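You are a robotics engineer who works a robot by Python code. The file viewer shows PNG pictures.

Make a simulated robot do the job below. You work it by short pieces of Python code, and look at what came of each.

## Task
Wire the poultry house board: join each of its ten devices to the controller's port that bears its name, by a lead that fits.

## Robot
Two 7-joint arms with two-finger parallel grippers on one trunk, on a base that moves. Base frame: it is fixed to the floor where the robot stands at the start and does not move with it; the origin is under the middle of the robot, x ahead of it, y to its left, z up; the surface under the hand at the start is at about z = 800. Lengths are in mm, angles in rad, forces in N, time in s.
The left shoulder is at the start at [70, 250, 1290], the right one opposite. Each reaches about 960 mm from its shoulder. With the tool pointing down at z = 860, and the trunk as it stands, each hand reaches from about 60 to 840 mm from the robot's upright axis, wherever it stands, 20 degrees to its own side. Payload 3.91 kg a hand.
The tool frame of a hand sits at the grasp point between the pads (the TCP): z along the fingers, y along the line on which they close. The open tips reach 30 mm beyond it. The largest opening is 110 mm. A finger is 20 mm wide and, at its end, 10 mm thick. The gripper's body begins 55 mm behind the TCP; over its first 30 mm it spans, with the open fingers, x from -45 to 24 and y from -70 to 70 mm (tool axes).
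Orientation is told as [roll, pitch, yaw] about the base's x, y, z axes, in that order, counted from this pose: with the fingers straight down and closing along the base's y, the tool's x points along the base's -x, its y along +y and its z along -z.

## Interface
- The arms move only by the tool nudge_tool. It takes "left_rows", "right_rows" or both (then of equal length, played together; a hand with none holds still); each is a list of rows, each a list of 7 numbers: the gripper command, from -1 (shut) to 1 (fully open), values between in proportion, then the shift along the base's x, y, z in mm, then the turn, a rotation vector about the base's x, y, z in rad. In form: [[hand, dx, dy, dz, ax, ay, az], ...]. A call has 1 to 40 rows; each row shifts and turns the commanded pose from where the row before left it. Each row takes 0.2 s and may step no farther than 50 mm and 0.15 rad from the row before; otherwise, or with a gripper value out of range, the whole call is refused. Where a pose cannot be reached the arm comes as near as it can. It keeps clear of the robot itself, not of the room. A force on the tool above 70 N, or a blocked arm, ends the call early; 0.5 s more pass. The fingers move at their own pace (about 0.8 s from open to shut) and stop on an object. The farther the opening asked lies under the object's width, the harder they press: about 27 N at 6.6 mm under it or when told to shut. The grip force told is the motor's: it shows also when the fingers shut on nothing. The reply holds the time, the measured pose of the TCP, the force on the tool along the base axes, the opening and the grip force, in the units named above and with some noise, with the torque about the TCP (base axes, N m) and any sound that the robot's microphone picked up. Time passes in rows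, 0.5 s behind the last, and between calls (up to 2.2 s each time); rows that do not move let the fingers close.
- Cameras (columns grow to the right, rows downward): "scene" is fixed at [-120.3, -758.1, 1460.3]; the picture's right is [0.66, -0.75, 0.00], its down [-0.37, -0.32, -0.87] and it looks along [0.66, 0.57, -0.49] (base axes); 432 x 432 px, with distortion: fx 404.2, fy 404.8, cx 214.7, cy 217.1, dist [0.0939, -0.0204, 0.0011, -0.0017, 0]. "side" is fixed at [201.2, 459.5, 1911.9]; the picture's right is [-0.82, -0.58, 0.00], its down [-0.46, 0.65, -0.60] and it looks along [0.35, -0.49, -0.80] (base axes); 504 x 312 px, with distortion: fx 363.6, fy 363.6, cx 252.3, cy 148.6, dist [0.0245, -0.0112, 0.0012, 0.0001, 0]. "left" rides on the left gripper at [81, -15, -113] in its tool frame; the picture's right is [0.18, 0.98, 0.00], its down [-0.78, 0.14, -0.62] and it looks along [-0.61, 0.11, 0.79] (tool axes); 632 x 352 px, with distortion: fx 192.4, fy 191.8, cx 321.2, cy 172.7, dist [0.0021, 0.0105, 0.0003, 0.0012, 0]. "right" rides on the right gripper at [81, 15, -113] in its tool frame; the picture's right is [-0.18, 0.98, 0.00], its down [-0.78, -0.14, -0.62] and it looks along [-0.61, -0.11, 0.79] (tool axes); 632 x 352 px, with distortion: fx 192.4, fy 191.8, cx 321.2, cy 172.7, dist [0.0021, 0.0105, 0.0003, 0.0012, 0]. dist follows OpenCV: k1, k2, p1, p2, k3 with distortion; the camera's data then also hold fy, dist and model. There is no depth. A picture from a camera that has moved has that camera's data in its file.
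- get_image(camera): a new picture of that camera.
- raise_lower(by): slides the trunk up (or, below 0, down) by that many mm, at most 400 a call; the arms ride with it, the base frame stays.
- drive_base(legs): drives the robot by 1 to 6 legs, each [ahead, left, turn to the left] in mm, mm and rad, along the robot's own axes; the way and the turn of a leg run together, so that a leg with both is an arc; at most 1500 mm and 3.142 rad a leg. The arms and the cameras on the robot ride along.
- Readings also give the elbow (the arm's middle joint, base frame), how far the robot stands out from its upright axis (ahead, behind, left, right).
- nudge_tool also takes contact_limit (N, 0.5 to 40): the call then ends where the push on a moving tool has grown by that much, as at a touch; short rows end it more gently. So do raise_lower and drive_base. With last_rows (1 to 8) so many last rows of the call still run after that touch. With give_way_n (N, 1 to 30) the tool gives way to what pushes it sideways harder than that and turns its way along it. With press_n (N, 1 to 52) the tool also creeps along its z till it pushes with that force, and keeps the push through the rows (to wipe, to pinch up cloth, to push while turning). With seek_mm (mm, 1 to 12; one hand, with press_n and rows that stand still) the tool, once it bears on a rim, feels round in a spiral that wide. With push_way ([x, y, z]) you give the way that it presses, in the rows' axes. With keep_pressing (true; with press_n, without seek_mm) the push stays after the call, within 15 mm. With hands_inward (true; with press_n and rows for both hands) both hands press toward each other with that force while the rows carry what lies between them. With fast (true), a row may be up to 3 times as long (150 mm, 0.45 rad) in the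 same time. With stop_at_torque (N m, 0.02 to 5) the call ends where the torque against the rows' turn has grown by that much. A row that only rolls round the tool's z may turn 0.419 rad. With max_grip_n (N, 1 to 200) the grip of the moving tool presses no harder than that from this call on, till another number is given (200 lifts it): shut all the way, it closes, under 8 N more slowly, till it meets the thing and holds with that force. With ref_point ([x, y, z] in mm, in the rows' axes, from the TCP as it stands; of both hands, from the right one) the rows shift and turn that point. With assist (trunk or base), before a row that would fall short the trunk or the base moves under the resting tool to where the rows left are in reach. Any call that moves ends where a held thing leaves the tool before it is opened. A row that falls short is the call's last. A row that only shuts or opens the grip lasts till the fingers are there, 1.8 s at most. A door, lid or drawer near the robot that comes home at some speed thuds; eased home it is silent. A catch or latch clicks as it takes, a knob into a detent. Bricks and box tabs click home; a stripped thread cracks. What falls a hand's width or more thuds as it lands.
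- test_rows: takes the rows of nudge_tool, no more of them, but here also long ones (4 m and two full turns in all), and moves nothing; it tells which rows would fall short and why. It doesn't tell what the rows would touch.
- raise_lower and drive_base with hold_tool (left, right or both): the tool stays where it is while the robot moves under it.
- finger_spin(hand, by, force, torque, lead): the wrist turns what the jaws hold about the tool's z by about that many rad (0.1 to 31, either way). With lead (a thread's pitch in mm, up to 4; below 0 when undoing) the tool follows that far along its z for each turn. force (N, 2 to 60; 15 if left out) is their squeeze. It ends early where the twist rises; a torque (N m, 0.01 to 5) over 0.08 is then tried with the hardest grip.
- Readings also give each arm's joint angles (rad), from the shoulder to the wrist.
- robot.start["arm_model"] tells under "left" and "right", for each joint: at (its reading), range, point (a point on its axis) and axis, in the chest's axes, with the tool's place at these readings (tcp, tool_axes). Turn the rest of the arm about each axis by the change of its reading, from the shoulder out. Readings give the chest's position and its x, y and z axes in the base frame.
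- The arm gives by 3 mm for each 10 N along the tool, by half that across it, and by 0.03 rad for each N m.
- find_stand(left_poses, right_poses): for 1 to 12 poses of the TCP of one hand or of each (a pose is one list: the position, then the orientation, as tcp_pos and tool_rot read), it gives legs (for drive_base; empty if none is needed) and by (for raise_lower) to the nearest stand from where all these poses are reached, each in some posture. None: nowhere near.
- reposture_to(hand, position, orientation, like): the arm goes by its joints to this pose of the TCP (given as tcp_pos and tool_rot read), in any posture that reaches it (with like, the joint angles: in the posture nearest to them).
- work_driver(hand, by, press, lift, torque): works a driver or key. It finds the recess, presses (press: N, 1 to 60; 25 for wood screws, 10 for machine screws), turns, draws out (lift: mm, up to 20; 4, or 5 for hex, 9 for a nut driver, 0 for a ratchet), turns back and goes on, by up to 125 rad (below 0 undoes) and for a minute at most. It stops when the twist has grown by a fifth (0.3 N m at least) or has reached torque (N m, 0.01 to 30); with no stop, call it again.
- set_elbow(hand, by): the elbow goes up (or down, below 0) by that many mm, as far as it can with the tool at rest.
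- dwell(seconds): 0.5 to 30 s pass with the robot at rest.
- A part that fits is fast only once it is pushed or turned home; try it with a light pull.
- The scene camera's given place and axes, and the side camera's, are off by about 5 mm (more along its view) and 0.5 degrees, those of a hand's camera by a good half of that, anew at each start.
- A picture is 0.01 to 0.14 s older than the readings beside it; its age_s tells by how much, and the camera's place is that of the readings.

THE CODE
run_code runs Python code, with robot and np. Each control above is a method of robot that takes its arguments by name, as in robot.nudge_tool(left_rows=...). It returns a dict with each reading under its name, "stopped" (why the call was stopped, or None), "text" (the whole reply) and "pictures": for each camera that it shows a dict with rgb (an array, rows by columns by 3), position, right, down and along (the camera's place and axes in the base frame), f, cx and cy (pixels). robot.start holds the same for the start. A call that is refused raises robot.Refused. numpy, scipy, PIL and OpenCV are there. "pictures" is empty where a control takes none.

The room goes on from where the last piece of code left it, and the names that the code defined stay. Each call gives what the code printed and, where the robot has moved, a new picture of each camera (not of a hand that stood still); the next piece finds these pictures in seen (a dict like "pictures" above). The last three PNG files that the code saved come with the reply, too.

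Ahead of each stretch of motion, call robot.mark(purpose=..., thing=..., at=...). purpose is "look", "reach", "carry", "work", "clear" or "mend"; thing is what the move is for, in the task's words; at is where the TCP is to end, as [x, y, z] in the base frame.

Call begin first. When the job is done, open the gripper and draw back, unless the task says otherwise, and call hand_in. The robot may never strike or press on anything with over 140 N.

Request:
begin()

```text
The code runs in /workdir/runs/start0.
time_s: 0.0
left_tcp_pos: [615.1, 147.3, 1265.2]
left_tool_rot: [0.0, 0.002, 0.002]
left_force: [-0.4, 0.2, 0.5]
left_wrist_torque: [-0.03, 0.01, 0.0]
left_grip_width: 109.7
left_gripper_force: 0.0
left_joint angles: [1.787, 0.564, -1.45, 1.566, -1.386, 1.805, -2.107]
left_elbow: [410.3, 447.0, 1365.3]
right_tcp_pos: [484.8, -312.9, 1221.6]
right_tool_rot: [-0.002, 0.001, 0.001]
right_force: [0.6, 0.4, -0.1]
right_wrist_torque: [0.02, 0.01, 0.0]
right_grip_width: 110.0
right_gripper_force: 0.0
right_joint angles: [-0.485, 2.292, 0.545, 2.054, -1.028, 1.243, -2.381]
right_elbow: [212.6, -546.2, 1521.3]
trunk travel left (down, up): [-725.0, 215.0]
robot x, y, heading: [-2.8, -0.7, 0.0]
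stands out: [669.0, 290.0, 523.0, 632.0]
chest position: [4.8, -1.3, 1289.4]
chest axes: [[1.0, 0.0, -0.0038], [0.0, 1.0, 0.0006], [0.0038, -0.0006, 1.0]]
at 0 s; pictures: scene, right, left, side
```

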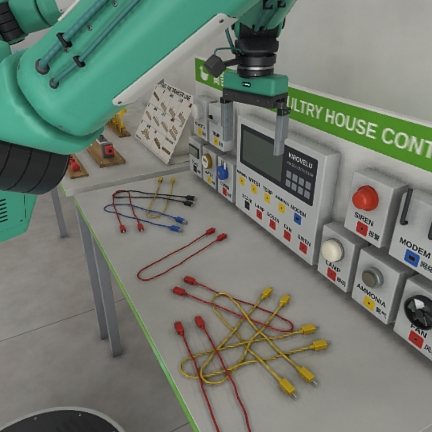

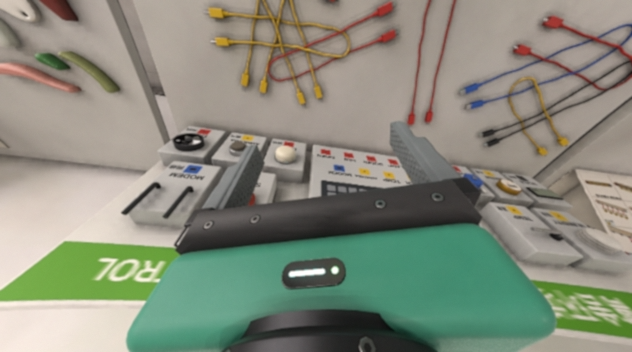

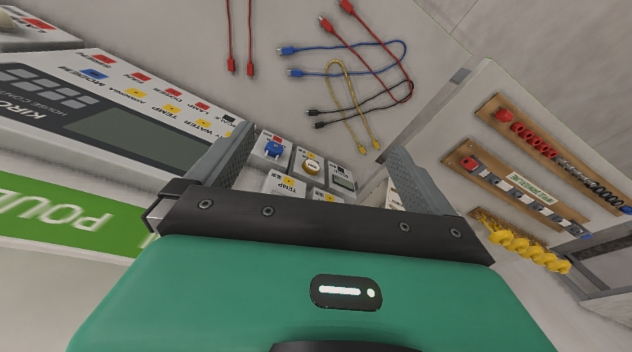

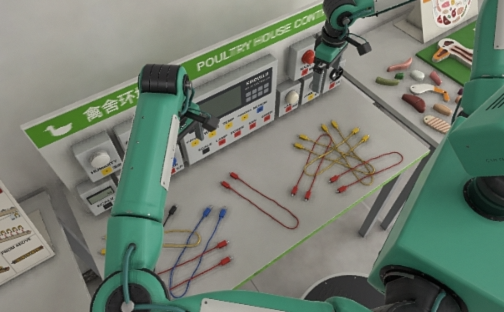

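```python
import numpy as np, cv2, os, json
from PIL import Image
print(os.getcwd())
print(robot.start.keys())
for k,v in robot.start['pictures'].items():
    print(k,{a:(b if a!='rgb' else b.shape) for a,b in v.items()})
print(robot.start['arm_model'])
def save(p,name,s=3,box=None):
    im=p['rgb'] if isinstance(p,dict) else p
    if box: im=im[box[1]:box[3],box[0]:box[2]]
    im=cv2.resize(np.ascontiguousarray(im),None,fx=s,fy=s,interpolation=cv2.INTER_CUBIC)
    Image.fromarray(im).save(name)
P0=robot.start['pictures']
save(P0['scene'],'a.png',3);save(P0['side'],'b.png',3);save(P0['right'],'c.png',2.5)
```

```text
/workdir/runs/start0
dict_keys(['stopped', 'text', 'time_s', 'left_tcp_pos', 'left_tool_rot', 'left_force', 'left_wrist_torque', 'left_grip_width', 'left_gripper_force', 'left_joint angles', 'left_elbow', 'right_tcp_pos', 'right_tool_rot', 'right_force', 'right_wrist_torque', 'right_grip_width', 'right_gripper_force', 'right_joint angles', 'right_elbow', 'trunk travel left (down, up)', 'robot x, y, heading', 'stands out', 'chest position', 'chest axes', 'pictures', 'arm_model'])
scene {'position': array([-120.3, -758.1, 1460.3]), 'right': array([ 0.6589, -0.7523,  0.    ]), 'down': array([-0.3696, -0.3237, -0.871 ]), 'along': array([ 0.6552,  0.5738, -0.4913]), 'f': 404.2, 'cx': 214.7, 'cy': 217.1, 'fy': 404.8, 'dist': array([ 0.0939, -0.0204,  0.0011, -0.0017,  0.    ]), 'model': 'radial', 'age_s': 0.065, 'rgb': (432, 432, 3)}
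right {'position': array([ 405.2, -300.6, 1333.9]), 'right': array([1.793e-01, 9.838e-01, 7.000e-04]), 'down': array([ 0.7761, -0.1419,  0.6144]), 'along': array([ 0.6046, -0.1096, -0.789 ]), 'f': 192.4, 'cx': 321.2, 'cy': 172.7, 'fy': 191.8, 'dist': array([0.0021, 0.0105, 0.0003, 0.0012, 0.    ]), 'model': 'radial', 'age_s': 0.023, 'rgb': (352, 632, 3)}
left {'position': array([ 535.7,  133.2, 1377.4]), 'right': array([-0.1782,  0.984 ,  0.0022]), 'down': array([0.7765, 0.1393, 0.6145]), 'along': array([ 0.6044,  0.1112, -0.7889]), 'f': 192.4, 'cx': 321.2, 'cy': 172.7, 'fy': 191.8, 'dist': array([0.0021, 0.0105, 0.0003, 0.0012, 0.    ]), 'model': 'radial', 'age_s': 0.039, 'rgb': (352, 632, 3)}
side {'position': array([ 201.2,  459.5, 1911.9]), 'right': array([-0.8179, -0.5754,  0.    ]), 'down': array([-0.4592,  0.6527, -0.6026]), 'along': array([ 0.3467, -0.4929, -0.798 ]), 'f': 363.6, 'cx': 252.3, 'cy': 148.6, 'fy': 363.6, 'dist': array([ 0.0245, -0.0112,  0.0012,  0.0001,  0.    ]), 'model': 'radial', 'age_s': 0.059, 'rgb': (312, 504, 3)}
{'left': {'at': [1.78792, 0.56444, -1.45054, 1.56643, -1.38614, 1.8038, -2.10609], 'range': [[-1.15192, 2.96706], [-0.40143, 2.56563], [-2.56563, 2.56563], [0.03491, 2.51327], [-2.86234, 2.86234], [-2.00713, 2.00713], [-3.00197, 3.00197]], 'point': [[65.2, 175.1, 0.5], [65.2, 250.7, 0.4], [164.1, 314.9, 22.6], [404.7, 448.0, 79.0], [479.8, 359.8, 110.5], [604.5, 149.4, 169.5], [604.9, 149.3, 114.6]], 'axis': [[0.0, -1.0, 0.0006], [-0.2191, 0.0005, 0.9757], [-0.8243, -0.5351, -0.1848], [0.2801, -0.1019, -0.9545], [-0.4956, 0.8362, -0.2347], [0.8596, 0.511, 0.0054], [-0.0066, 0.0005, 1.0]], 'slides': [False, False, False, False, False, False, False], 'tcp': [605.8, 149.3, -20.4], 'tool_axes': [[-1.0, -0.001, -0.0066], [-0.001, 1.0, -0.0005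], [0.0066, -0.0005, -1.0]]}, 'right': {'at': [-0.48555, 2.29144, 0.54419, 2.05495, -1.02782, 1.24233, -2.38133], 'range': [[-1.15192, 2.96706], [-0.40143, 2.56563], [-2.56563, 2.56563], [0.03491, 2.51327], [-2.86234, 2.86234], [-2.00713, 2.00713], [-3.00197, 3.00197]], 'point': [[65.2, -173.7, 0.7], [65.2, -249.3, 0.7], [101.8, -339.4, 70.9], [206.2, -542.8, 233.8], [301.9, -475.8, 206.0], [475.0, -311.8, 125.9], [475.4, -311.8, 70.9]], 'axis': [[0.0, -1.0, 0.0006], [-0.8862, 0.0003, 0.4633], [0.3058, -0.751, 0.5852], [-0.1609, 0.5651, 0.8092], [0.6882, 0.6519, -0.3183], [-0.6888, 0.7249, -0.0046], [0.0064, -0.0003, -1.0]], 'slides': [False, False, False, False, False, False, False], 'tcp': [476.2, -311.8, -64.1], 'tool_axes': [[-1.0, 0.0004, -0.0064], [0.0004, 1.0, -0.0003], [0.0064, -0.0003, -1.0]]}}
at 0 s; pictures: a.png, b.png, c.png
```

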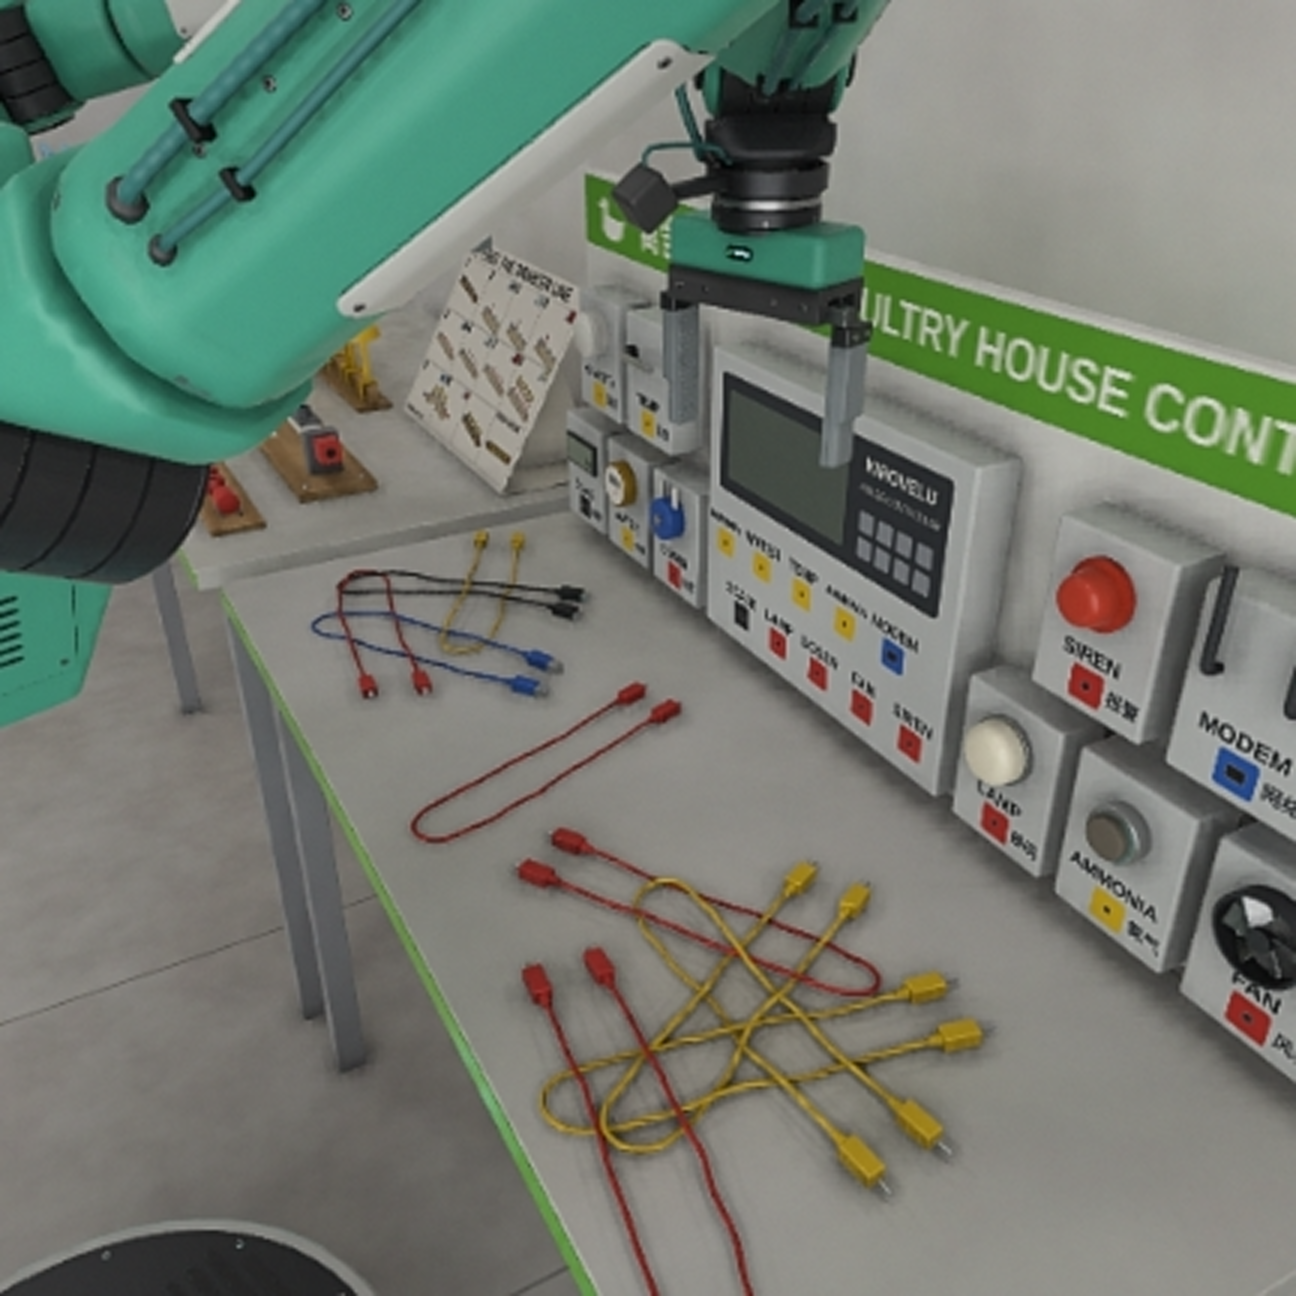

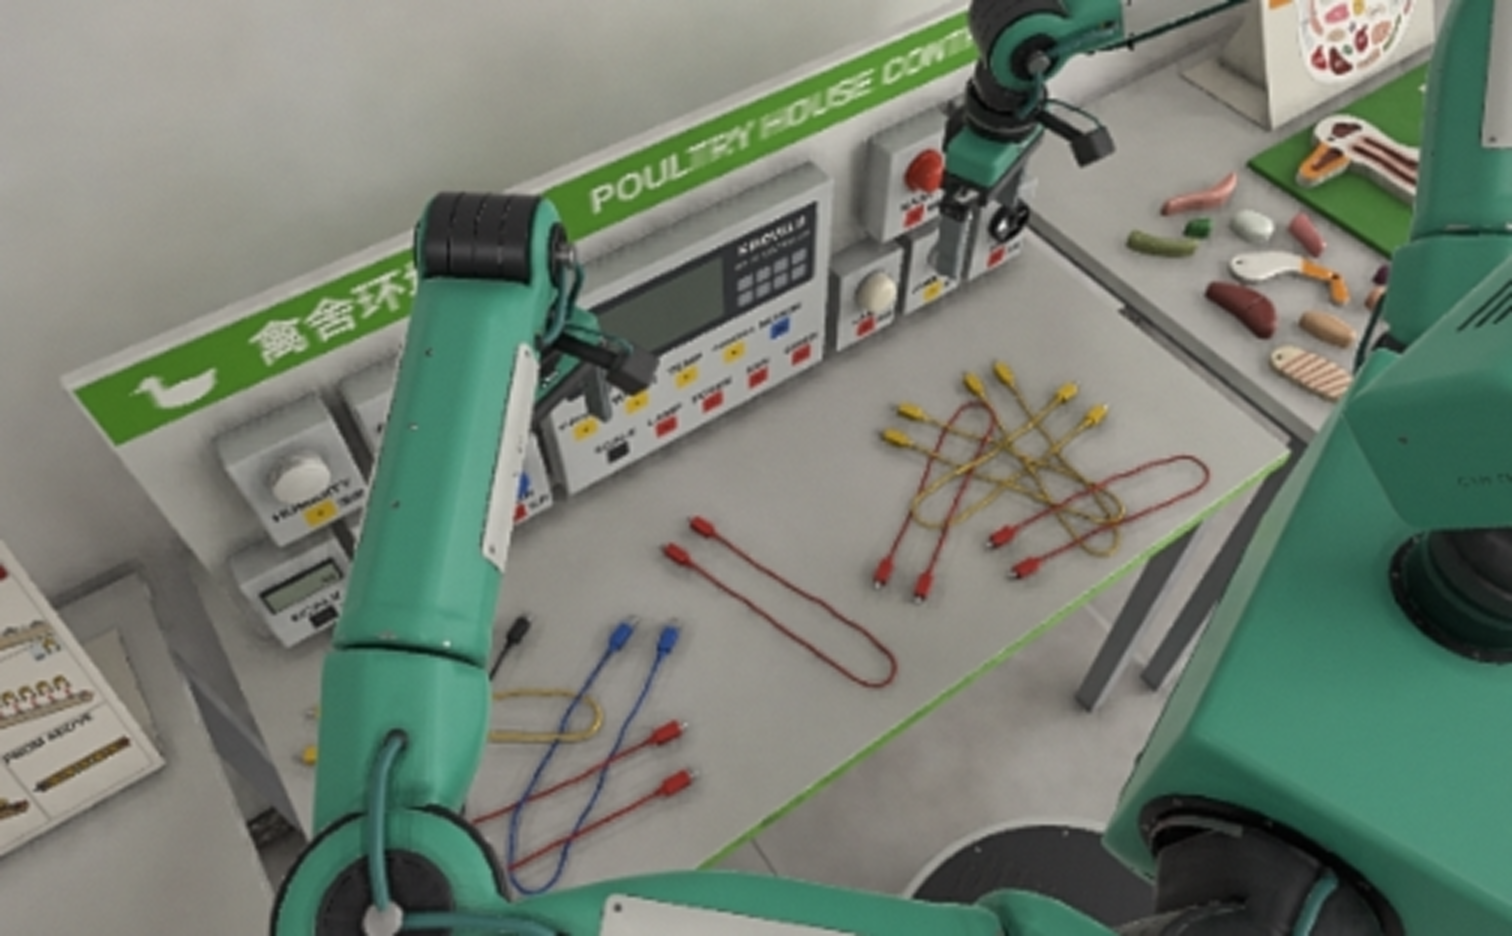

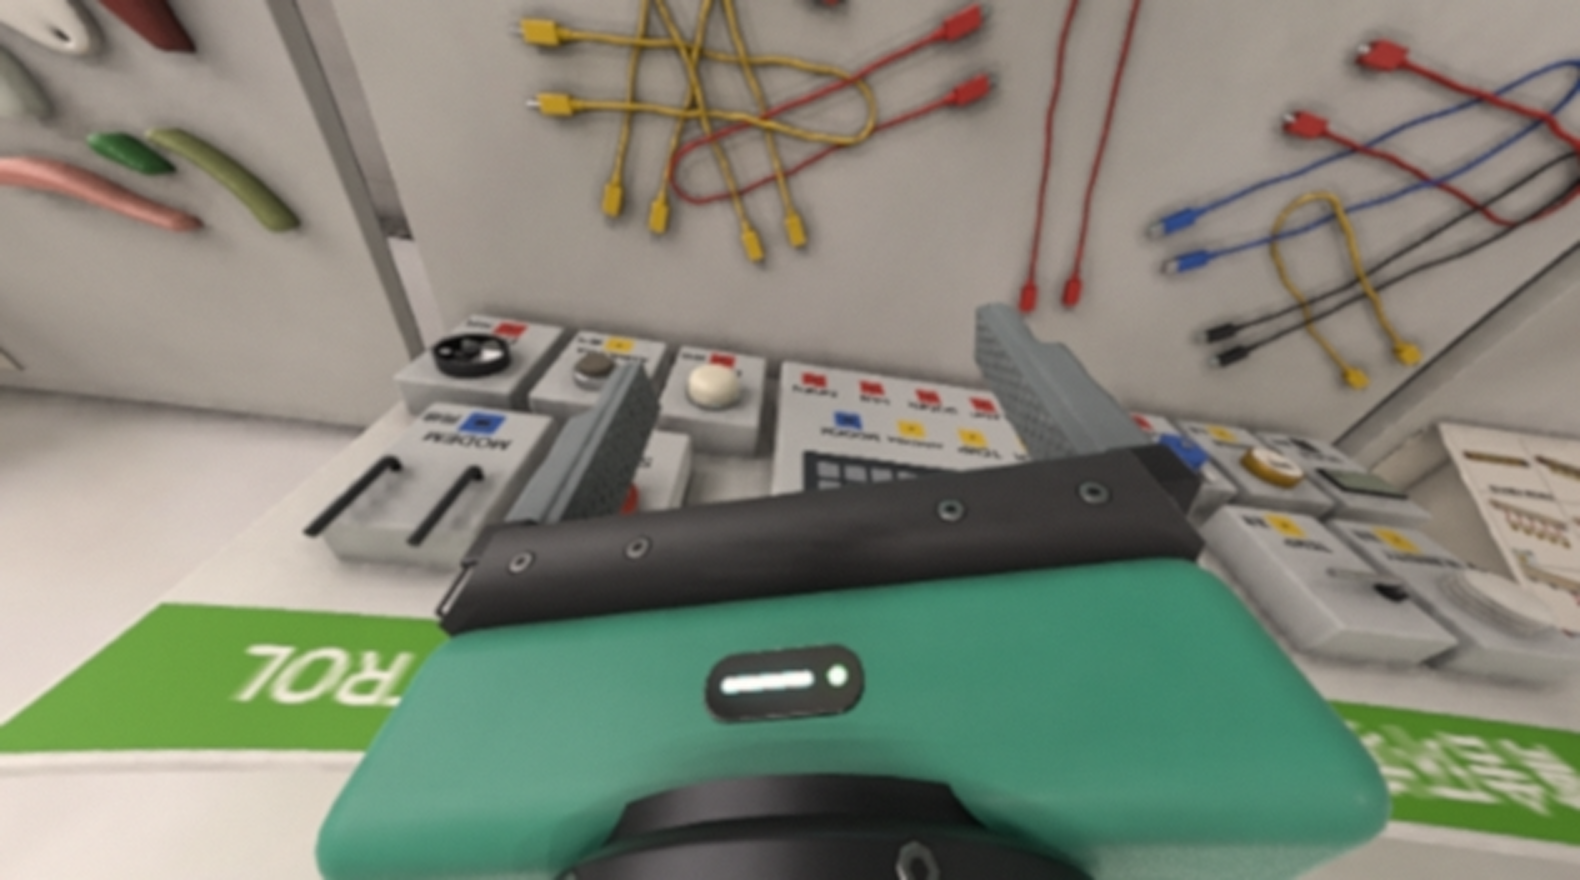

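```python
def avg(cam,n=8):
    ps=[robot.get_image(camera=cam)['pictures'][cam] for i in range(n)]
    p=dict(ps[-1]); p['rgb']=np.mean([q['rgb'].astype(float) for q in ps],0).round().astype(np.uint8)
    return p
r=robot.get_image(camera='left'); print(r['text'])
A0={c:avg(c) for c in ['scene','side','left','right']}
save(A0['left'],'a.png',4,(100,0,500,230))
save(A0['scene'],'b.png',6,(180,90,432,360))
save(A0['side'],'c.png',5,(60,30,360,240))
print(robot.get_image(camera='left')['text'])
```

```text
taken
taken
at 0 s; pictures: a.png, b.png, c.png
```

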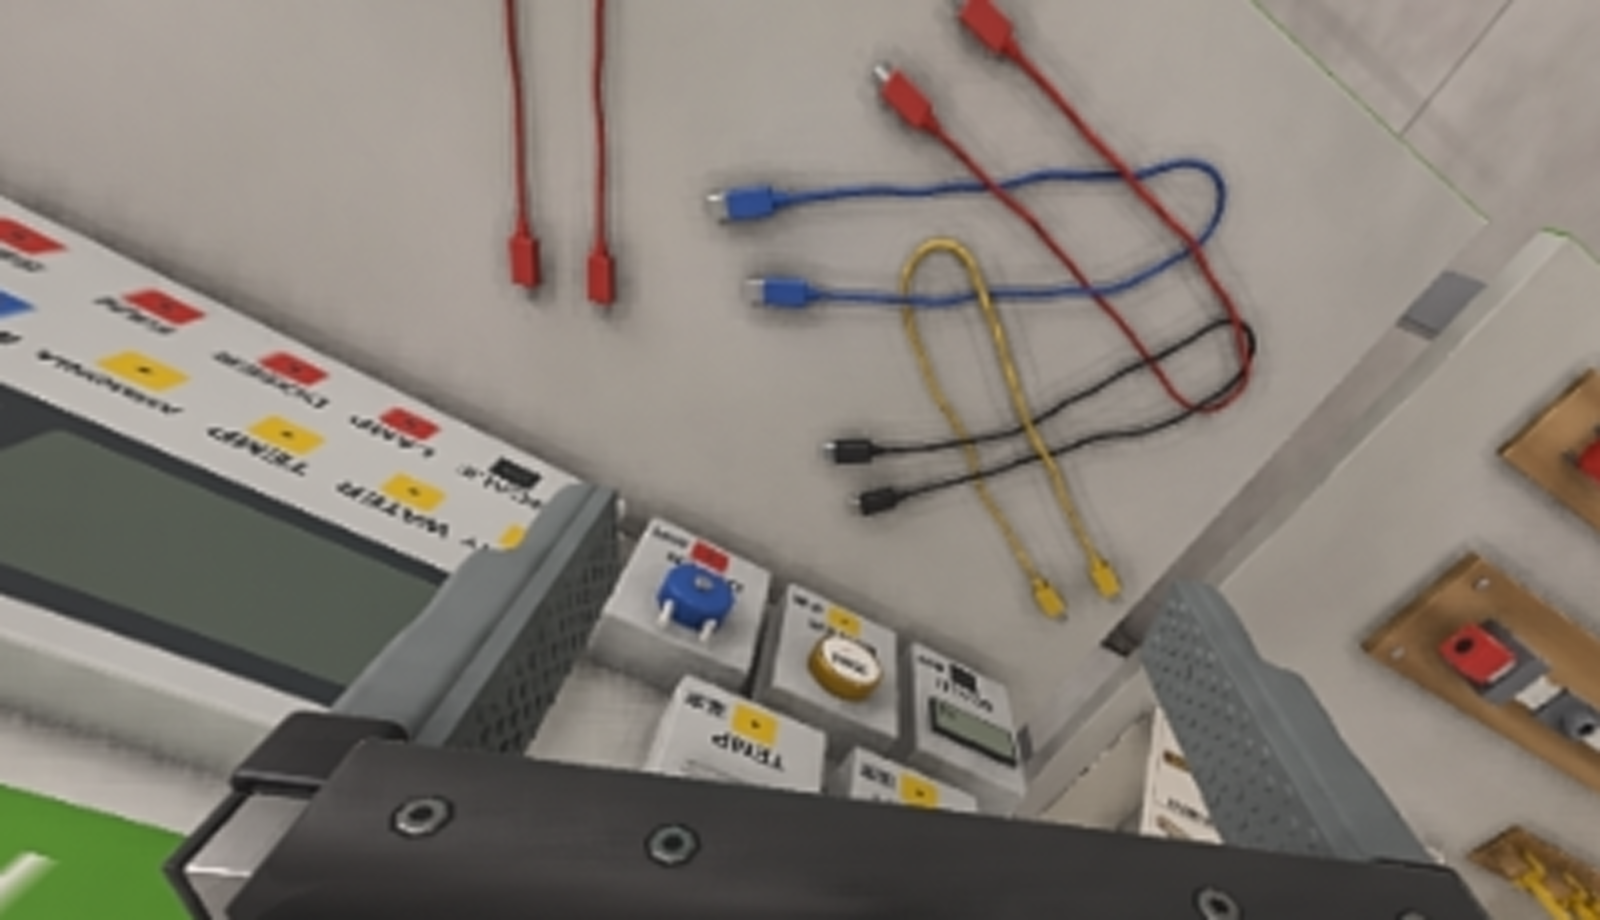

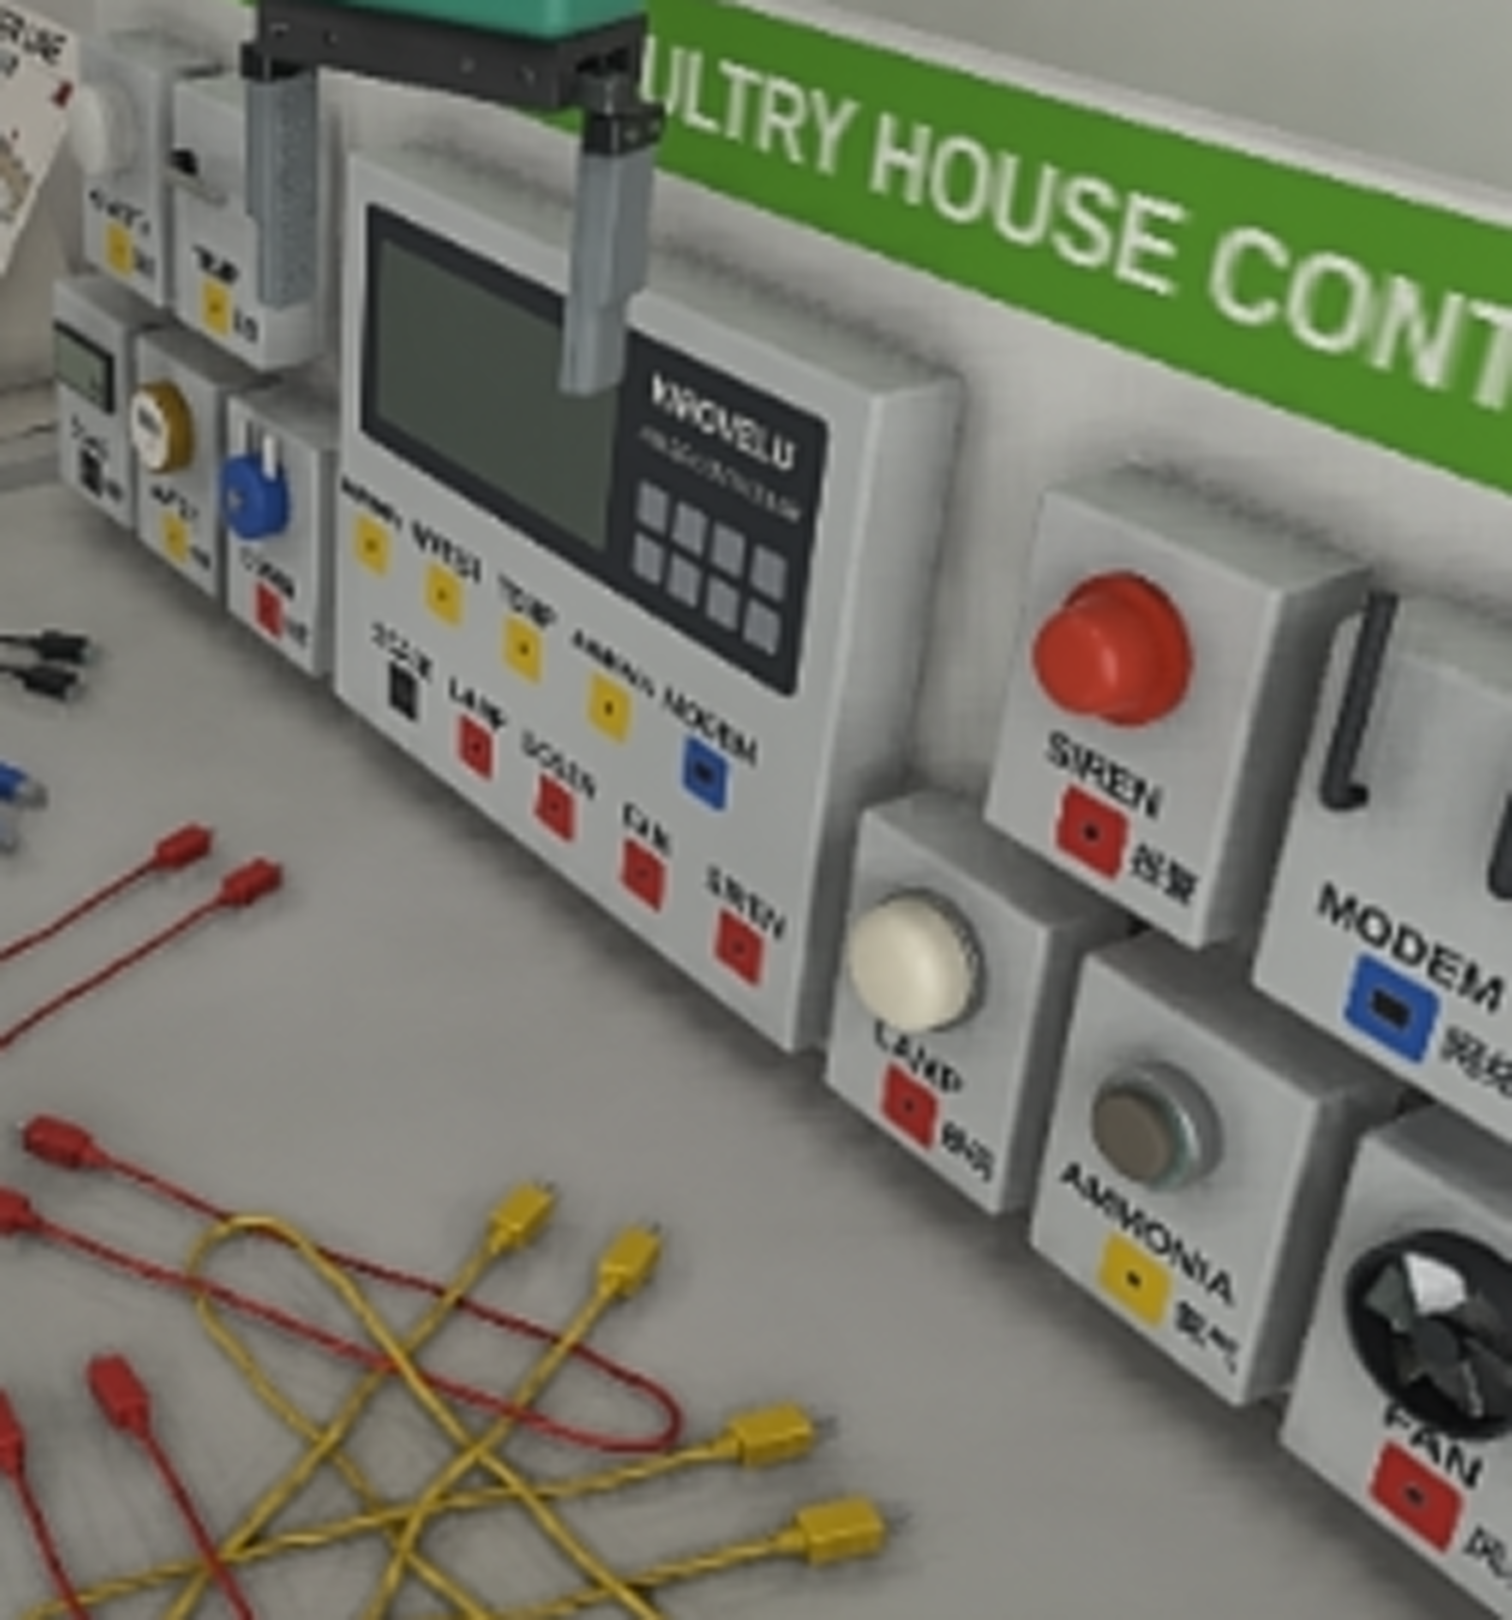

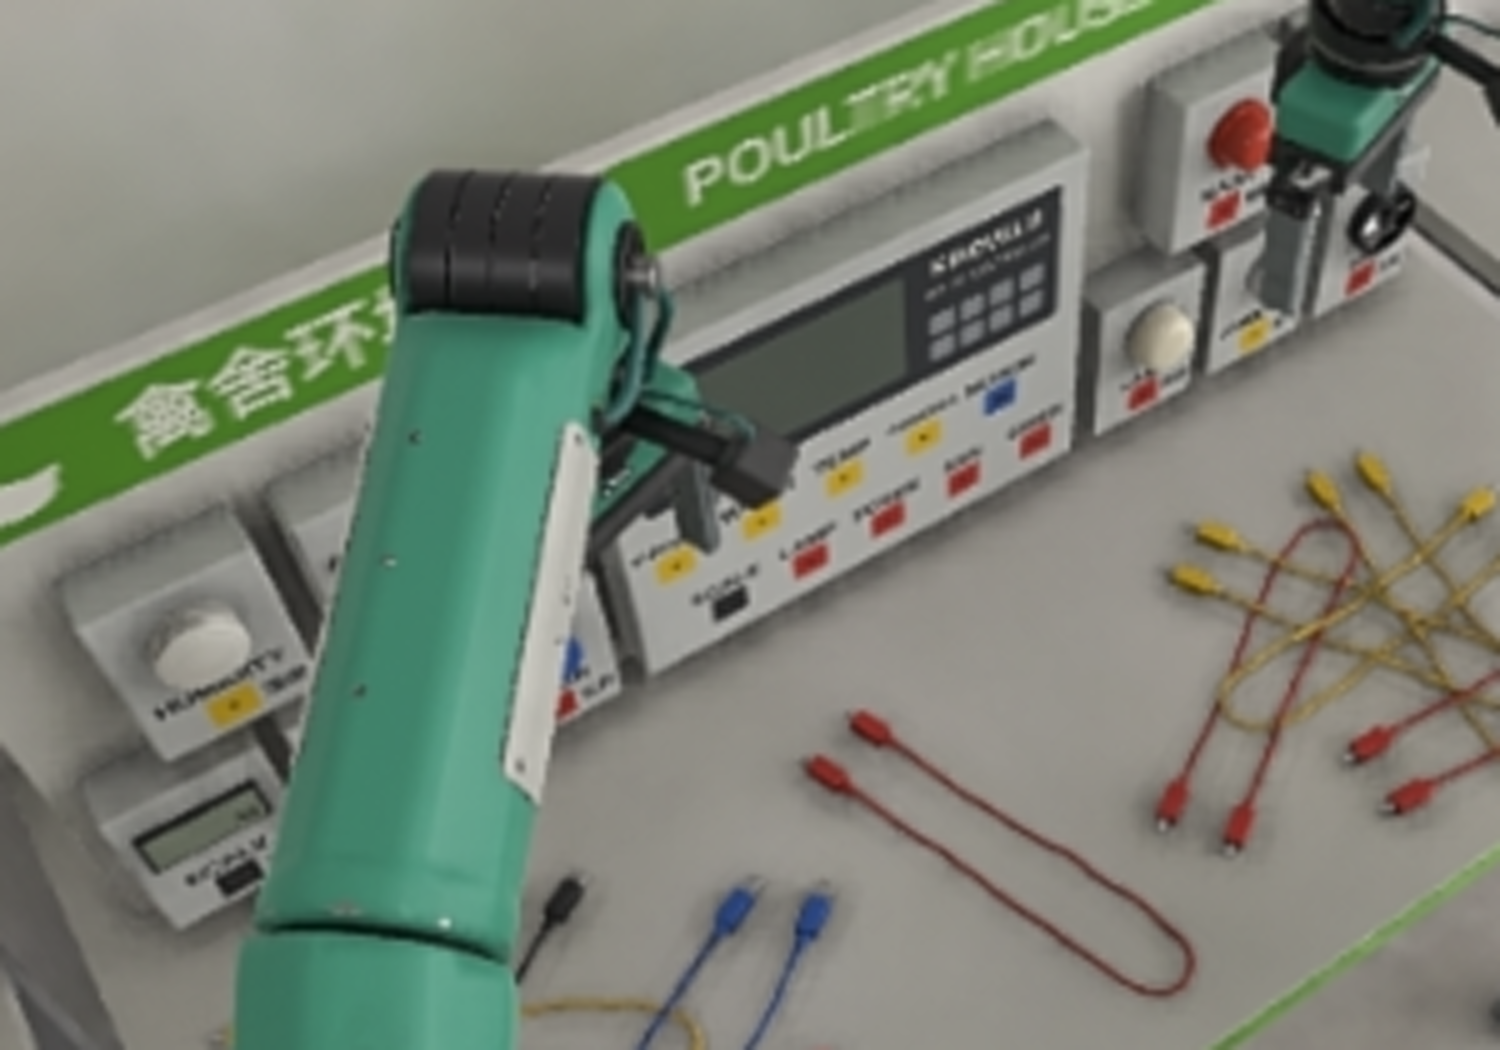

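```python
from scipy.spatial.transform import Rotation as Rot
from scipy.optimize import least_squares
from scipy import ndimage as ndi
def camR(p):
    R=np.array([p['right'],p['down'],p['along']],float)
    u,s,vt=np.linalg.svd(R); return u@vt
def Kmat(p): return np.array([[p['f'],0,p['cx']],[0,p['fy'],p['cy']],[0,0,1.]])
def proj(p,X):
    X=np.atleast_2d(np.array(X,float)); c=(X-p['position'])@camR(p).T
    x=c[:,0]/c[:,2]; y=c[:,1]/c[:,2]; k1,k2,p1,p2,k3=p['dist']; r2=x*x+y*y
    d=1+k1*r2+k2*r2**2+k3*r2**3
    xd=x*d+2*p1*x*y+p2*(r2+2*x*x); yd=y*d+p1*(r2+2*y*y)+2*p2*x*y
    return np.stack([p['f']*xd+p['cx'],p['fy']*yd+p['cy']],1)
def ray(p,uv):
    uv=np.array(uv,float).reshape(-1,1,2)
    n=cv2.undistortPointsIter(uv,Kmat(p),np.array(p['dist'],float),None,None,(3,50,1e-9)).reshape(-1,2)
    d=np.c_[n,np.ones(len(n))]@camR(p); return d/np.linalg.norm(d,axis=1,keepdims=True)
def onplane(p,uv,n=(0,0,1),d0=800):
    n=np.array(n,float); d=ray(p,uv); t=(d0-p['position']@n)/(d@n)
    return p['position']+d*t[:,None]
def tri(obs):
    A=np.zeros((3,3));b=np.zeros(3)
    for p,uv in obs:
        d=ray(p,uv)[0]; M=np.eye(3)-np.outer(d,d); A+=M;b+=M@p['position']
    return np.linalg.solve(A,b)
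def masks(im):
    f=im.astype(float); r,g,b=f[...,0],f[...,1],f[...,2]
    return {'red':(r-np.maximum(g,b)>45)&(g<0.55*r),'yel':(np.minimum(r,g)-b>55)&(r>g),'blu':(b-r>45)&(b-g>25)}
def blobs(p,minA=8,op=0):
    out=[]
    for k,m in masks(p['rgb']).items():
        if op: m=ndi.binary_opening(m,np.ones((op,op)))
        m=ndi.binary_fill_holes(m)
        L,n=ndi.label(m)
        for i in range(1,n+1):
            ys,xs=np.nonzero(L==i)
            if minA<=len(xs)<400: out.append((k,round(xs.mean(),1),round(ys.mean(),1),len(xs)))
    return out
for c in A0:
    print(c,[ (k,float(u),float(v),n) for k,u,v,n in blobs(A0[c],8,3)])
```

```text
scene [('red', 108.9, 149.3, 57), ('red', 74.0, 164.8, 79), ('red', 224.0, 190.5, 12), ('red', 258.9, 214.2, 31), ('red', 272.0, 223.9, 32), ('red', 361.4, 228.1, 103), ('red', 139.9, 226.0, 22), ('red', 122.0, 227.5, 18), ('red', 209.7, 230.7, 35), ('red', 286.5, 235.0, 42), ('red', 220.7, 236.7, 36), ('red', 302.7, 247.1, 48), ('red', 331.3, 274.0, 63), ('red', 189.9, 280.0, 60), ('red', 178.9, 290.8, 75), ('red', 199.7, 322.2, 82), ('red', 179.2, 328.2, 86), ('red', 415.5, 338.9, 137), ('yel', 121.5, 111.9, 23), ('yel', 116.0, 119.5, 24), ('yel', 121.0, 123.0, 9), ('yel', 199.0, 130.0, 9), ('yel', 215.6, 140.9, 25), ('yel', 241.5, 180.0, 26), ('yel', 172.0, 180.0, 9), ('yel', 253.4, 188.5, 39), ('yel', 266.7, 197.9, 44), ('yel', 281.0, 207.3, 50), ('yel', 265.8, 292.4, 63), ('yel', 283.8, 299.9, 67), ('yel', 368.8, 302.8, 103), ('yel', 306.8, 328.8, 101), ('yel', 233.0, 330.0, 9), ('yel', 259.5, 331.5, 16), ('yel', 318.5, 344.6, 121), ('yel', 248.0, 343.0, 9), ('yel', 247.0, 347.5, 12), ('yel', 219.0, 348.0, 9), ('yel', 281.5, 354.0, 12), ('yel', 259.5, 359.5, 18), ('yel', 240.0, 363.0, 9), ('yel', 233.5, 367.5, 14), ('yel', 305.3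, 373.4, 136), ('yel', 285.9, 385.4, 145), ('blu', 222.1, 172.3, 96), ('blu', 295.5, 215.0, 12), ('blu', 179.2, 219.3, 18), ('blu', 298.1, 221.4, 19), ('blu', 174.1, 227.8, 29), ('blu', 411.5, 257.7, 181)]
side [('red', 308.1, 56.8, 107), ('red', 304.5, 71.5, 14), ('red', 266.0, 118.0, 9), ('red', 237.0, 133.5, 16), ('red', 222.0, 141.5, 16), ('red', 234.0, 175.5, 28), ('red', 334.0, 178.1, 28), ('red', 225.3, 184.2, 23), ('red', 342.1, 188.2, 26), ('red', 294.1, 189.6, 24), ('red', 307.4, 194.4, 21), ('red', 221.3, 244.1, 41), ('red', 224.2, 261.0, 43), ('yel', 310.5, 96.5, 14), ('yel', 244.4, 117.0, 25), ('yel', 334.4, 124.1, 17), ('yel', 228.5, 125.0, 26), ('yel', 324.5, 127.5, 14), ('yel', 355.1, 130.1, 21), ('yel', 212.1, 133.5, 33), ('yel', 303.1, 136.4, 17), ('yel', 364.9, 137.9, 21), ('yel', 194.8, 142.5, 32), ('yel', 298.5, 145.5, 20), ('yel', 106.0, 170.8, 47), ('yel', 103.0, 251.0, 9), ('blu', 206.4, 211.3, 26), ('blu', 222.1, 213.0, 28)]
left [('red', 347.2, 6.5, 121), ('red', 38.9, 23.5, 108), ('red', 327.0, 25.5, 103), ('red', 103.8, 58.5, 78), ('red', 230.6, 64.0, 86), ('red', 249.6, 68.4, 80), ('red', 140.7, 76.2, 59), ('red', 173.1, 91.9, 51), ('red', 202.0, 105.5, 45), ('red', 503.6, 115.3, 191), ('red', 277.1, 138.9, 25), ('red', 468.1, 162.7, 162), ('yel', 135.4, 92.4, 121), ('yel', 171.1, 108.3, 98), ('yel', 202.7, 122.8, 84), ('yel', 227.9, 133.9, 21), ('yel', 375.4, 143.6, 36), ('yel', 361.5, 149.1, 31), ('yel', 310.2, 154.8, 27), ('yel', 288.2, 180.7, 74), ('yel', 328.8, 197.3, 50), ('blu', 288.3, 49.9, 86), ('blu', 86.9, 71.4, 46), ('blu', 296.3, 72.6, 66), ('blu', 100.2, 76.2, 42), ('blu', 273.2, 148.4, 162), ('blu', 627.3, 209.8, 53), ('blu', 586.0, 236.5, 16)]
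right [('red', 50.3, 4.2, 75), ('red', 382.9, 9.9, 154), ('red', 553.7, 22.4, 154), ('red', 386.7, 36.5, 120), ('red', 596.0, 39.0, 9), ('red', 522.8, 50.1, 119), ('red', 621.0, 50.0, 9), ('red', 630.0, 57.0, 9), ('red', 428.3, 116.1, 61), ('red', 410.8, 118.4, 56), ('red', 203.8, 131.3, 29), ('red', 290.5, 144.0, 12), ('red', 325.5, 151.6, 25), ('red', 348.5, 155.0, 18), ('red', 371.0, 158.4, 23), ('red', 392.5, 161.5, 18), ('red', 252.0, 201.0, 9), ('yel', 217.2, 12.5, 143), ('yel', 256.0, 16.0, 9), ('yel', 222.9, 41.4, 109), ('yel', 251.5, 42.0, 12), ('yel', 244.7, 78.1, 73), ('yel', 263.1, 85.4, 72), ('yel', 317.5, 91.0, 62), ('yel', 300.2, 97.0, 56), ('yel', 247.2, 137.7, 39), ('yel', 562.9, 141.0, 51), ('yel', 541.7, 150.8, 43), ('yel', 364.1, 171.4, 47), ('yel', 388.4, 174.6, 48), ('yel', 488.0, 173.0, 9), ('yel', 513.5, 209.9, 48), ('yel', 558.5, 216.0, 41), ('blu', 471.9, 87.5, 67), ('blu', 476.8, 103.7, 54), ('blu', 188.4, 169.6, 41), ('blu', 196.6, 168.9, 35), ('blu', 336.0, 167.5, 12), ('blu', 342.0, 169.0, 9), ('blu', 474.3, 180.2, 83)]
at 0 s; pictures: none, as the robot has not moved
```

```python
def colorness(im,col):
    f=im.astype(float); r,g,b=f[...,0],f[...,1],f[...,2]
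    if col=='red': return r-np.maximum(g,b)
    if col=='yel': return np.minimum(r,g)-b
    if col=='blu': return b-r
    if col=='blk': return 255-f.mean(2)
def refine(p,uv,col,rad=9,S=4,frac=0.5):
    u,v=uv; H,W=p['rgb'].shape[:2]
    x0,y0=max(int(u-rad),0),max(int(v-rad),0);x1,y1=min(int(u+rad+2),W),min(int(v+rad+2),H)
    c=colorness(p['rgb'][y0:y1,x0:x1],col)
    c=cv2.resize(c,None,fx=S,fy=S,interpolation=cv2.INTER_CUBIC)
    cu,cv_=(u-x0+.5)*S-.5,(v-y0+.5)*S-.5
    yy,xx=np.mgrid[:c.shape[0],:c.shape[1]]
    near=(xx-cu)**2+(yy-cv_)**2<(3*S)**2
    hi=np.percentile(c[near],85); lo=np.percentile(c,25)
    m=ndi.binary_fill_holes(c>lo+frac*(hi-lo))
    L,n=ndi.label(m); ids=L[near&m]; i=np.bincount(ids).argmax()
    ys,xs=np.nonzero(L==i)
    return np.array([(xs.mean()+.5)/S-.5+x0,(ys.mean()+.5)/S-.5+y0])
obs0={
'cHUM':('yel',{'scene':(241.5,180),'side':(194.8,142.5)}),
'cWAT':('yel',{'scene':(253.4,188.5),'side':(212.1,133.5),'left':(202.7,122.8)}),
'cTEM':('yel',{'scene':(266.7,197.9),'side':(228.5,125),'left':(171.1,108.3),'right':(388.4,174.6)}),
'cAMM':('yel',{'scene':(281,207.3),'side':(244.4,117),'left':(135.4,92.4),'right':(364.1,171.4)}),
'cMOD':('blu',{'scene':(297,218.5),'side':(259.5,109),'left':(93,73.5),'right':(339,168)}),
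'cSCA':('blk',{'scene':(247,205),'side':(205.7,150.3),'left':(228.5,118)}),
'cLAM':('red',{'scene':(258.9,214.2),'side':(222,141.5),'left':(202,105.5),'right':(392.5,161.5)}),
'cDOS':('red',{'scene':(272,223.9),'side':(237,133.5),'left':(173.1,91.9),'right':(371,158.4)}),
'cFAN':('red',{'scene':(286.5,235),'side':(252.3,125.5),'left':(140.7,76.2),'right':(348.5,155)}),
'cSIR':('red',{'scene':(302.7,247.1),'side':(266.5,117.5),'left':(103.8,58.5),'right':(325.5,151.6)}),
'dHUM':('yel',{'scene':(199.5,131),'side':(106,170.8),'left':(328.8,197.3),'right':(558.5,216)}),
'dTEM':('yel',{'scene':(215.6,140.9),'left':(288.2,180.7),'right':(513.5,209.9)}),
'dSCA':('blk',{'scene':(195,168),'side':(107.5,205),'left':(340.5,169)}),
'dWAT':('yel',{'scene':(209,179),'left':(310.2,154.8),'right':(488,173)}),
'dDOS':('red',{'scene':(224.3,191),'left':(277.1,138.9)}),
'dSIR':('red',{'scene':(361.4,228.1),'side':(304.5,71.5)}),
'dMOD':('blu',{'scene':(411.5,257.7),'right':(192.5,169)}),
'dLAM':('red',{'scene':(331.3,274),'side':(288.3,108)}),
'dAMM':('yel',{'scene':(368.8,302.8),'side':(310.5,96.5),'right':(247.2,137.7)}),
'dFAN':('red',{'scene':(415.5,338.9),'side':(331.7,85),'right':(203.8,131.3)}),
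}
plug0={
'R1a':('red',{'scene':(220.7,236.7),'side':(234,175.5),'left':(230.6,64),'right':(410.8,118.4)}),
'R1b':('red',{'scene':(209.7,230.7),'side':(225.3,184.2),'left':(249.6,68.4),'right':(428.3,116.1)}),
'R2a':('red',{'scene':(139.9,226),'side':(221.3,244.1),'left':(327,25.5),'right':(522.8,50.1)}),
'R2b':('red',{'scene':(122,227.5),'side':(224.2,261),'right':(553.7,22.4)}),
'R3a':('red',{'scene':(189.9,280),'side':(294.1,189.6),'right':(386.7,36.5)}),
'R3b':('red',{'scene':(178.9,290.8),'side':(307.4,194.4),'right':(382.9,9.9)}),
'R4a':('red',{'scene':(199.7,322.2),'side':(334,178.1)}),
'R4b':('red',{'scene':(179.2,328.2),'side':(342.1,188.2)}),
'Ba':('blu',{'scene':(179.2,219.3),'side':(206.4,211.3),'left':(296.3,72.6),'right':(476.8,103.7)}),
'Bb':('blu',{'scene':(174.1,227.8),'side':(222.1,213),'left':(288.3,49.9),'right':(471.9,87.5)}),
'Y1a':('yel',{'scene':(172,180),'left':(361.5,149.1),'right':(541.7,150.8)}),
'Y1b':('yel',{'scene':(160,180),'left':(375.4,143.6),'right':(562.9,141)}),
'Y2a':('yel',{'scene':(265.8,292.4),'side':(298.5,145.5),'right':(317.5,91)}),
'Y2b':('yel',{'scene':(283.8,299.9),'side':(303.1,136.4),'right':(300.2,97)}),
'Y3a':('yel',{'scene':(306.8,328.8),'side':(324.5,127.5),'right':(263.1,85.4)}),
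'Y3b':('yel',{'scene':(318.5,344.6),'side':(334.4,124.1),'right':(244.7,78.1)}),
'Y4a':('yel',{'scene':(305.3,373.4),'side':(355.1,130.1),'right':(222.9,41.4)}),
'Y4b':('yel',{'scene':(285.9,385.4),'side':(364.9,137.9),'right':(217.2,12.5)}),
}
OB={}
for k,(col,o) in obs0.items(): OB[k]={c:refine(A0[c],uv,col) for c,uv in o.items()}
for k,(col,o) in plug0.items(): OB[k]={c:np.array(uv,float) for c,uv in o.items()}
def adj(p,v):
    q=dict(p); R=camR(p)@Rot.from_rotvec(v[3:6]).as_matrix().T
    q['right'],q['down'],q['along']=R; q['position']=p['position']+v[:3]; return q
cams=list(A0); names=list(OB)
X0=np.array([tri([(A0[c],uv) for c,uv in OB[k].items()]) for k in names])
def res(z):
    C={c:adj(A0[c],z[6*i:6*i+6]) for i,c in enumerate(cams)}
    X=z[24:].reshape(-1,3); r=[]
    for k,x in zip(names,X):
        for c,uv in OB[k].items(): r+=list((proj(C[c],x)[0]-uv)/(0.3 if k in obs0 else 0.6))
    for i,c in enumerate(cams):
        s=1 if c in('scene','side') else .55
        r+=list(z[6*i:6*i+3]/(4*s))+list(z[6*i+3:6*i+6]/(0.007*s))
    return np.array(r)
sol=least_squares(res,np.r_[np.zeros(24),X0.ravel()],loss='soft_l1',x_scale='jac')
np.set_printoptions(precision=3,suppress=True,linewidth=150)
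CV0={c:sol.x[6*i:6*i+6] for i,c in enumerate(cams)}; print(CV0)
C0={c:adj(A0[c],CV0[c]) for c in cams}
XB=dict(zip(names,sol.x[24:].reshape(-1,3)))
for k in names: print(k,XB[k].round(1),[round(float(np.linalg.norm(proj(C0[c],XB[k])[0]-uv)),1) for c,uv in OB[k].items()])
```

```text
{'scene': array([ 1.284,  1.804, -1.487,  0.002,  0.008,  0.005]), 'side': array([-2.46 ,  1.621,  1.762,  0.002,  0.   , -0.002]), 'left': array([ 1.527, -0.972, -3.286, -0.001, -0.002, -0.001]), 'right': array([-1.109, -0.062,  2.942,  0.001,  0.001,  0.002])}
cHUM [799.5 -51.3 931.9] [0.0, 0.0]
cWAT [ 776.  -115.3  932.1] [0.0, 0.0, 0.0]
cTEM [ 752.7 -179.5  932.1] [0.1, 0.1, 0.0, 0.1]
cAMM [ 729.4 -243.7  932.1] [0.0, 0.1, 0.0, 0.0]
cMOD [ 705.9 -308.1  932.2] [0.1, 0.2, 0.1, 0.1]
cSCA [787.9 -83.3 861.3] [0.1, 0.0, 0.0]
cLAM [ 764.2 -147.5  861.9] [0.0, 0.0, 0.0, 0.0]
cDOS [ 740.9 -211.9  861.6] [0.1, 0.0, 0.0, 0.1]
cFAN [ 717.4 -276.2  861.5] [0.1, 0.1, 0.1, 0.1]
cSIR [ 694.  -340.2  861.7] [0.0, 0.0, 0.0, 0.1]
dHUM [ 898.2  219.5 1008.9] [0.1, 0.1, 0.2, 0.1]
dTEM [ 857.3  106.7 1009.1] [0.1, 0.1, 0.1]
dSCA [915.1 266.7 848.4] [0.1, 0.1, 0.1]
dWAT [876.1 158.2 847.6] [0.2, 0.1, 0.1]
dDOS [835.4  49.7 848.9] [0.1, 0.1]
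dSIR [ 637.2 -497.6 1009.3] [0.1, 0.1]
dMOD [ 595.4 -611.4 1010. ] [0.1, 0.1]
dLAM [ 657.2 -441.3  848.7] [0.0, 0.1]
dAMM [ 617.4 -550.   848.6] [0.1, 0.1, 0.1]
dFAN [ 577.7 -658.9  849.1] [0.0, 0.1, 0.1]
R1a [663.1 -84.4 803.1] [0.3, 0.0, 0.1, 0.2]
R1b [665.1 -36.6 803.8] [0.1, 0.3, 0.2, 0.2]
R2a [541.1 146.7 804.8] [0.2, 0.1, 0.2, 0.1]
R2b [500.6 184.1 803.7] [0.1, 0.1, 0.0]
R3a [ 454.6 -158.7  802.8] [0.1, 0.0, 0.1]
R3b [ 406.8 -168.3  803.1] [0.3, 0.0, 0.2]
R4a [ 361.7 -280.9  804.1] [0.0, 0.1]
R4b [ 318.9 -259.4  804.4] [0.1, 0.1]
Ba [652.6  85.4 804.5] [0.1, 0.3, 0.2, 0.1]
Bb [605.5  60.2 803.9] [0.2, 0.4, 0.4, 0.0]
Y1a [851.2 330.2 802. ] [0.0, 0.0, 0.0]
Y1b [822.6 369.9 802.3] [0.6, 0.2, 0.4]
Y2a [ 540.9 -334.4  804.9] [0.0, 0.1, 0.0]
Y2b [ 547.6 -382.5  805. ] [0.3, 0.5, 0.1]
Y3a [ 502.  -470.4  804.7] [0.2, 0.4, 0.1]
Y3b [ 478.3 -510.5  804.6] [0.2, 0.1, 0.3]
Y4a [ 397.4 -526.8  805.1] [0.1, 0.4, 0.3]
Y4b [ 349.6 -513.5  805.4] [0.2, 0.3, 0.2]
at 0 s; pictures: none, as the robot has not moved
```

```python
PP=np.array([XB[k] for k in obs0])
u_,s_,vt=np.linalg.svd(PP[:,:2]-PP[:,:2].mean(0)); ub=vt[0]*np.sign(vt[0][1])
TH=np.arctan2(-ub[0],ub[1]); print('board yaw',TH,np.degrees(TH))
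RB=Rot.from_euler('z',TH).as_matrix()  # board->base
def toB(X): return np.array(X,float)@RB
def toW(X): return np.array(X,float)@RB.T
for k in names: print(k,toB(XB[k]).round(1))
def ortho(p,a0,a1,b0,b1,z=802,s=1.5):
    aa=np.arange(a1,a0,-1/s); bb=np.arange(b1,b0,-1/s)
    A,B=np.meshgrid(aa,bb,indexing='ij'); X=toW(np.c_[A.ravel(),B.ravel(),np.full(A.size,z)])
    uv=proj(p,X).astype(np.float32); dep=(X-p['position'])@p['along']; 
    c=(X-p['position'])@camR(p).T; bad=(c[:,2]<=0)|(np.hypot(c[:,0],c[:,1])>2.2*c[:,2]); uv[bad]=-10
    return cv2.remap(p['rgb'],uv[:,0].reshape(A.shape),uv[:,1].reshape(A.shape),cv2.INTER_CUBIC)
def grid(im,a1,b1,s,step=100):
    im=im.copy()
    for a in range(int(a1//step*step),int(a1-im.shape[0]/s),-step):
        y=int((a1-a)*s); cv2.line(im,(0,y),(12,y),(0,0,255),1); cv2.putText(im,str(a),(14,y+4),0,.45,(0,0,255),1)
        for b in range(int(b1//step*step),int(b1-im.shape[1]/s),-step):
            x=int((b1-b)*s); cv2.drawMarker(im,(x,y),(0,0,255),cv2.MARKER_CROSS,6,1)
    for b in range(int(b1//step*step),int(b1-im.shape[1]/s),-step):
        x=int((b1-b)*s); cv2.putText(im,str(b),(x-12,14),0,.45,(0,0,255),1)
    return im
def top(p,a0=250,a1=850,b0=-560,b1=720,z=802,s=1.25,step=100): return grid(ortho(p,a0,a1,b0,b1,z,s),a1,b1,s,step)
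Image.fromarray(np.vstack([top(C0['scene']),top(C0['side'])])).save('a.png')
Image.fromarray(np.vstack([top(C0['left']),top(C0['right'])])).save('b.png')
```

```text
board yaw -0.349518037187241 -20.02590839452547
cHUM [768.7 225.6 931.9]
cWAT [768.6 157.4 932.1]
cTEM [768.6  89.1 932.1]
cAMM [768.7  20.8 932.1]
cMOD [768.8 -47.8 932.2]
cSCA [768.8 191.5 861.3]
cLAM [768.5 123.1 861.9]
cDOS [768.7  54.6 861.6]
cFAN [768.6 -13.8 861.5]
cSIR [768.5 -82.  861.7]
dHUM [ 768.7  513.8 1008.9]
dTEM [ 768.9  393.9 1009.1]
dSCA [768.5 564.  848.4]
dWAT [769.  448.7 847.6]
dDOS [767.9 332.7 848.9]
dSIR [ 769.1 -249.3 1009.3]
dMOD [ 768.8 -370.5 1010. ]
dLAM [ 768.5 -189.5  848.7]
dAMM [ 768.4 -305.3  848.6]
dFAN [ 768.4 -421.2  849.1]
R1a [651.9 147.8 803.1]
R1b [637.5 193.4 803.8]
R2a [458.2 323.1 804.8]
R2b [407.3 344.4 803.7]
R3a [481.5   6.6 802.8]
R3b [439.8 -18.9 803.1]
R4a [ 436.  -140.1  804.1]
R4b [ 388.5 -134.5  804.4]
Ba [583.9 303.7 804.5]
Bb [548.3 264.  803.9]
Y1a [686.7 601.7 802. ]
Y1b [646.2 629.2 802.3]
Y2a [ 622.7 -129.   804.9]
Y2b [ 645.5 -171.9  805. ]
Y3a [ 632.7 -270.   804.7]
Y3b [ 624.2 -315.9  804.6]
Y4a [ 553.8 -358.9  805.1]
Y4b [ 504.3 -362.7  805.4]
at 0 s; pictures: a.png, b.png
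```

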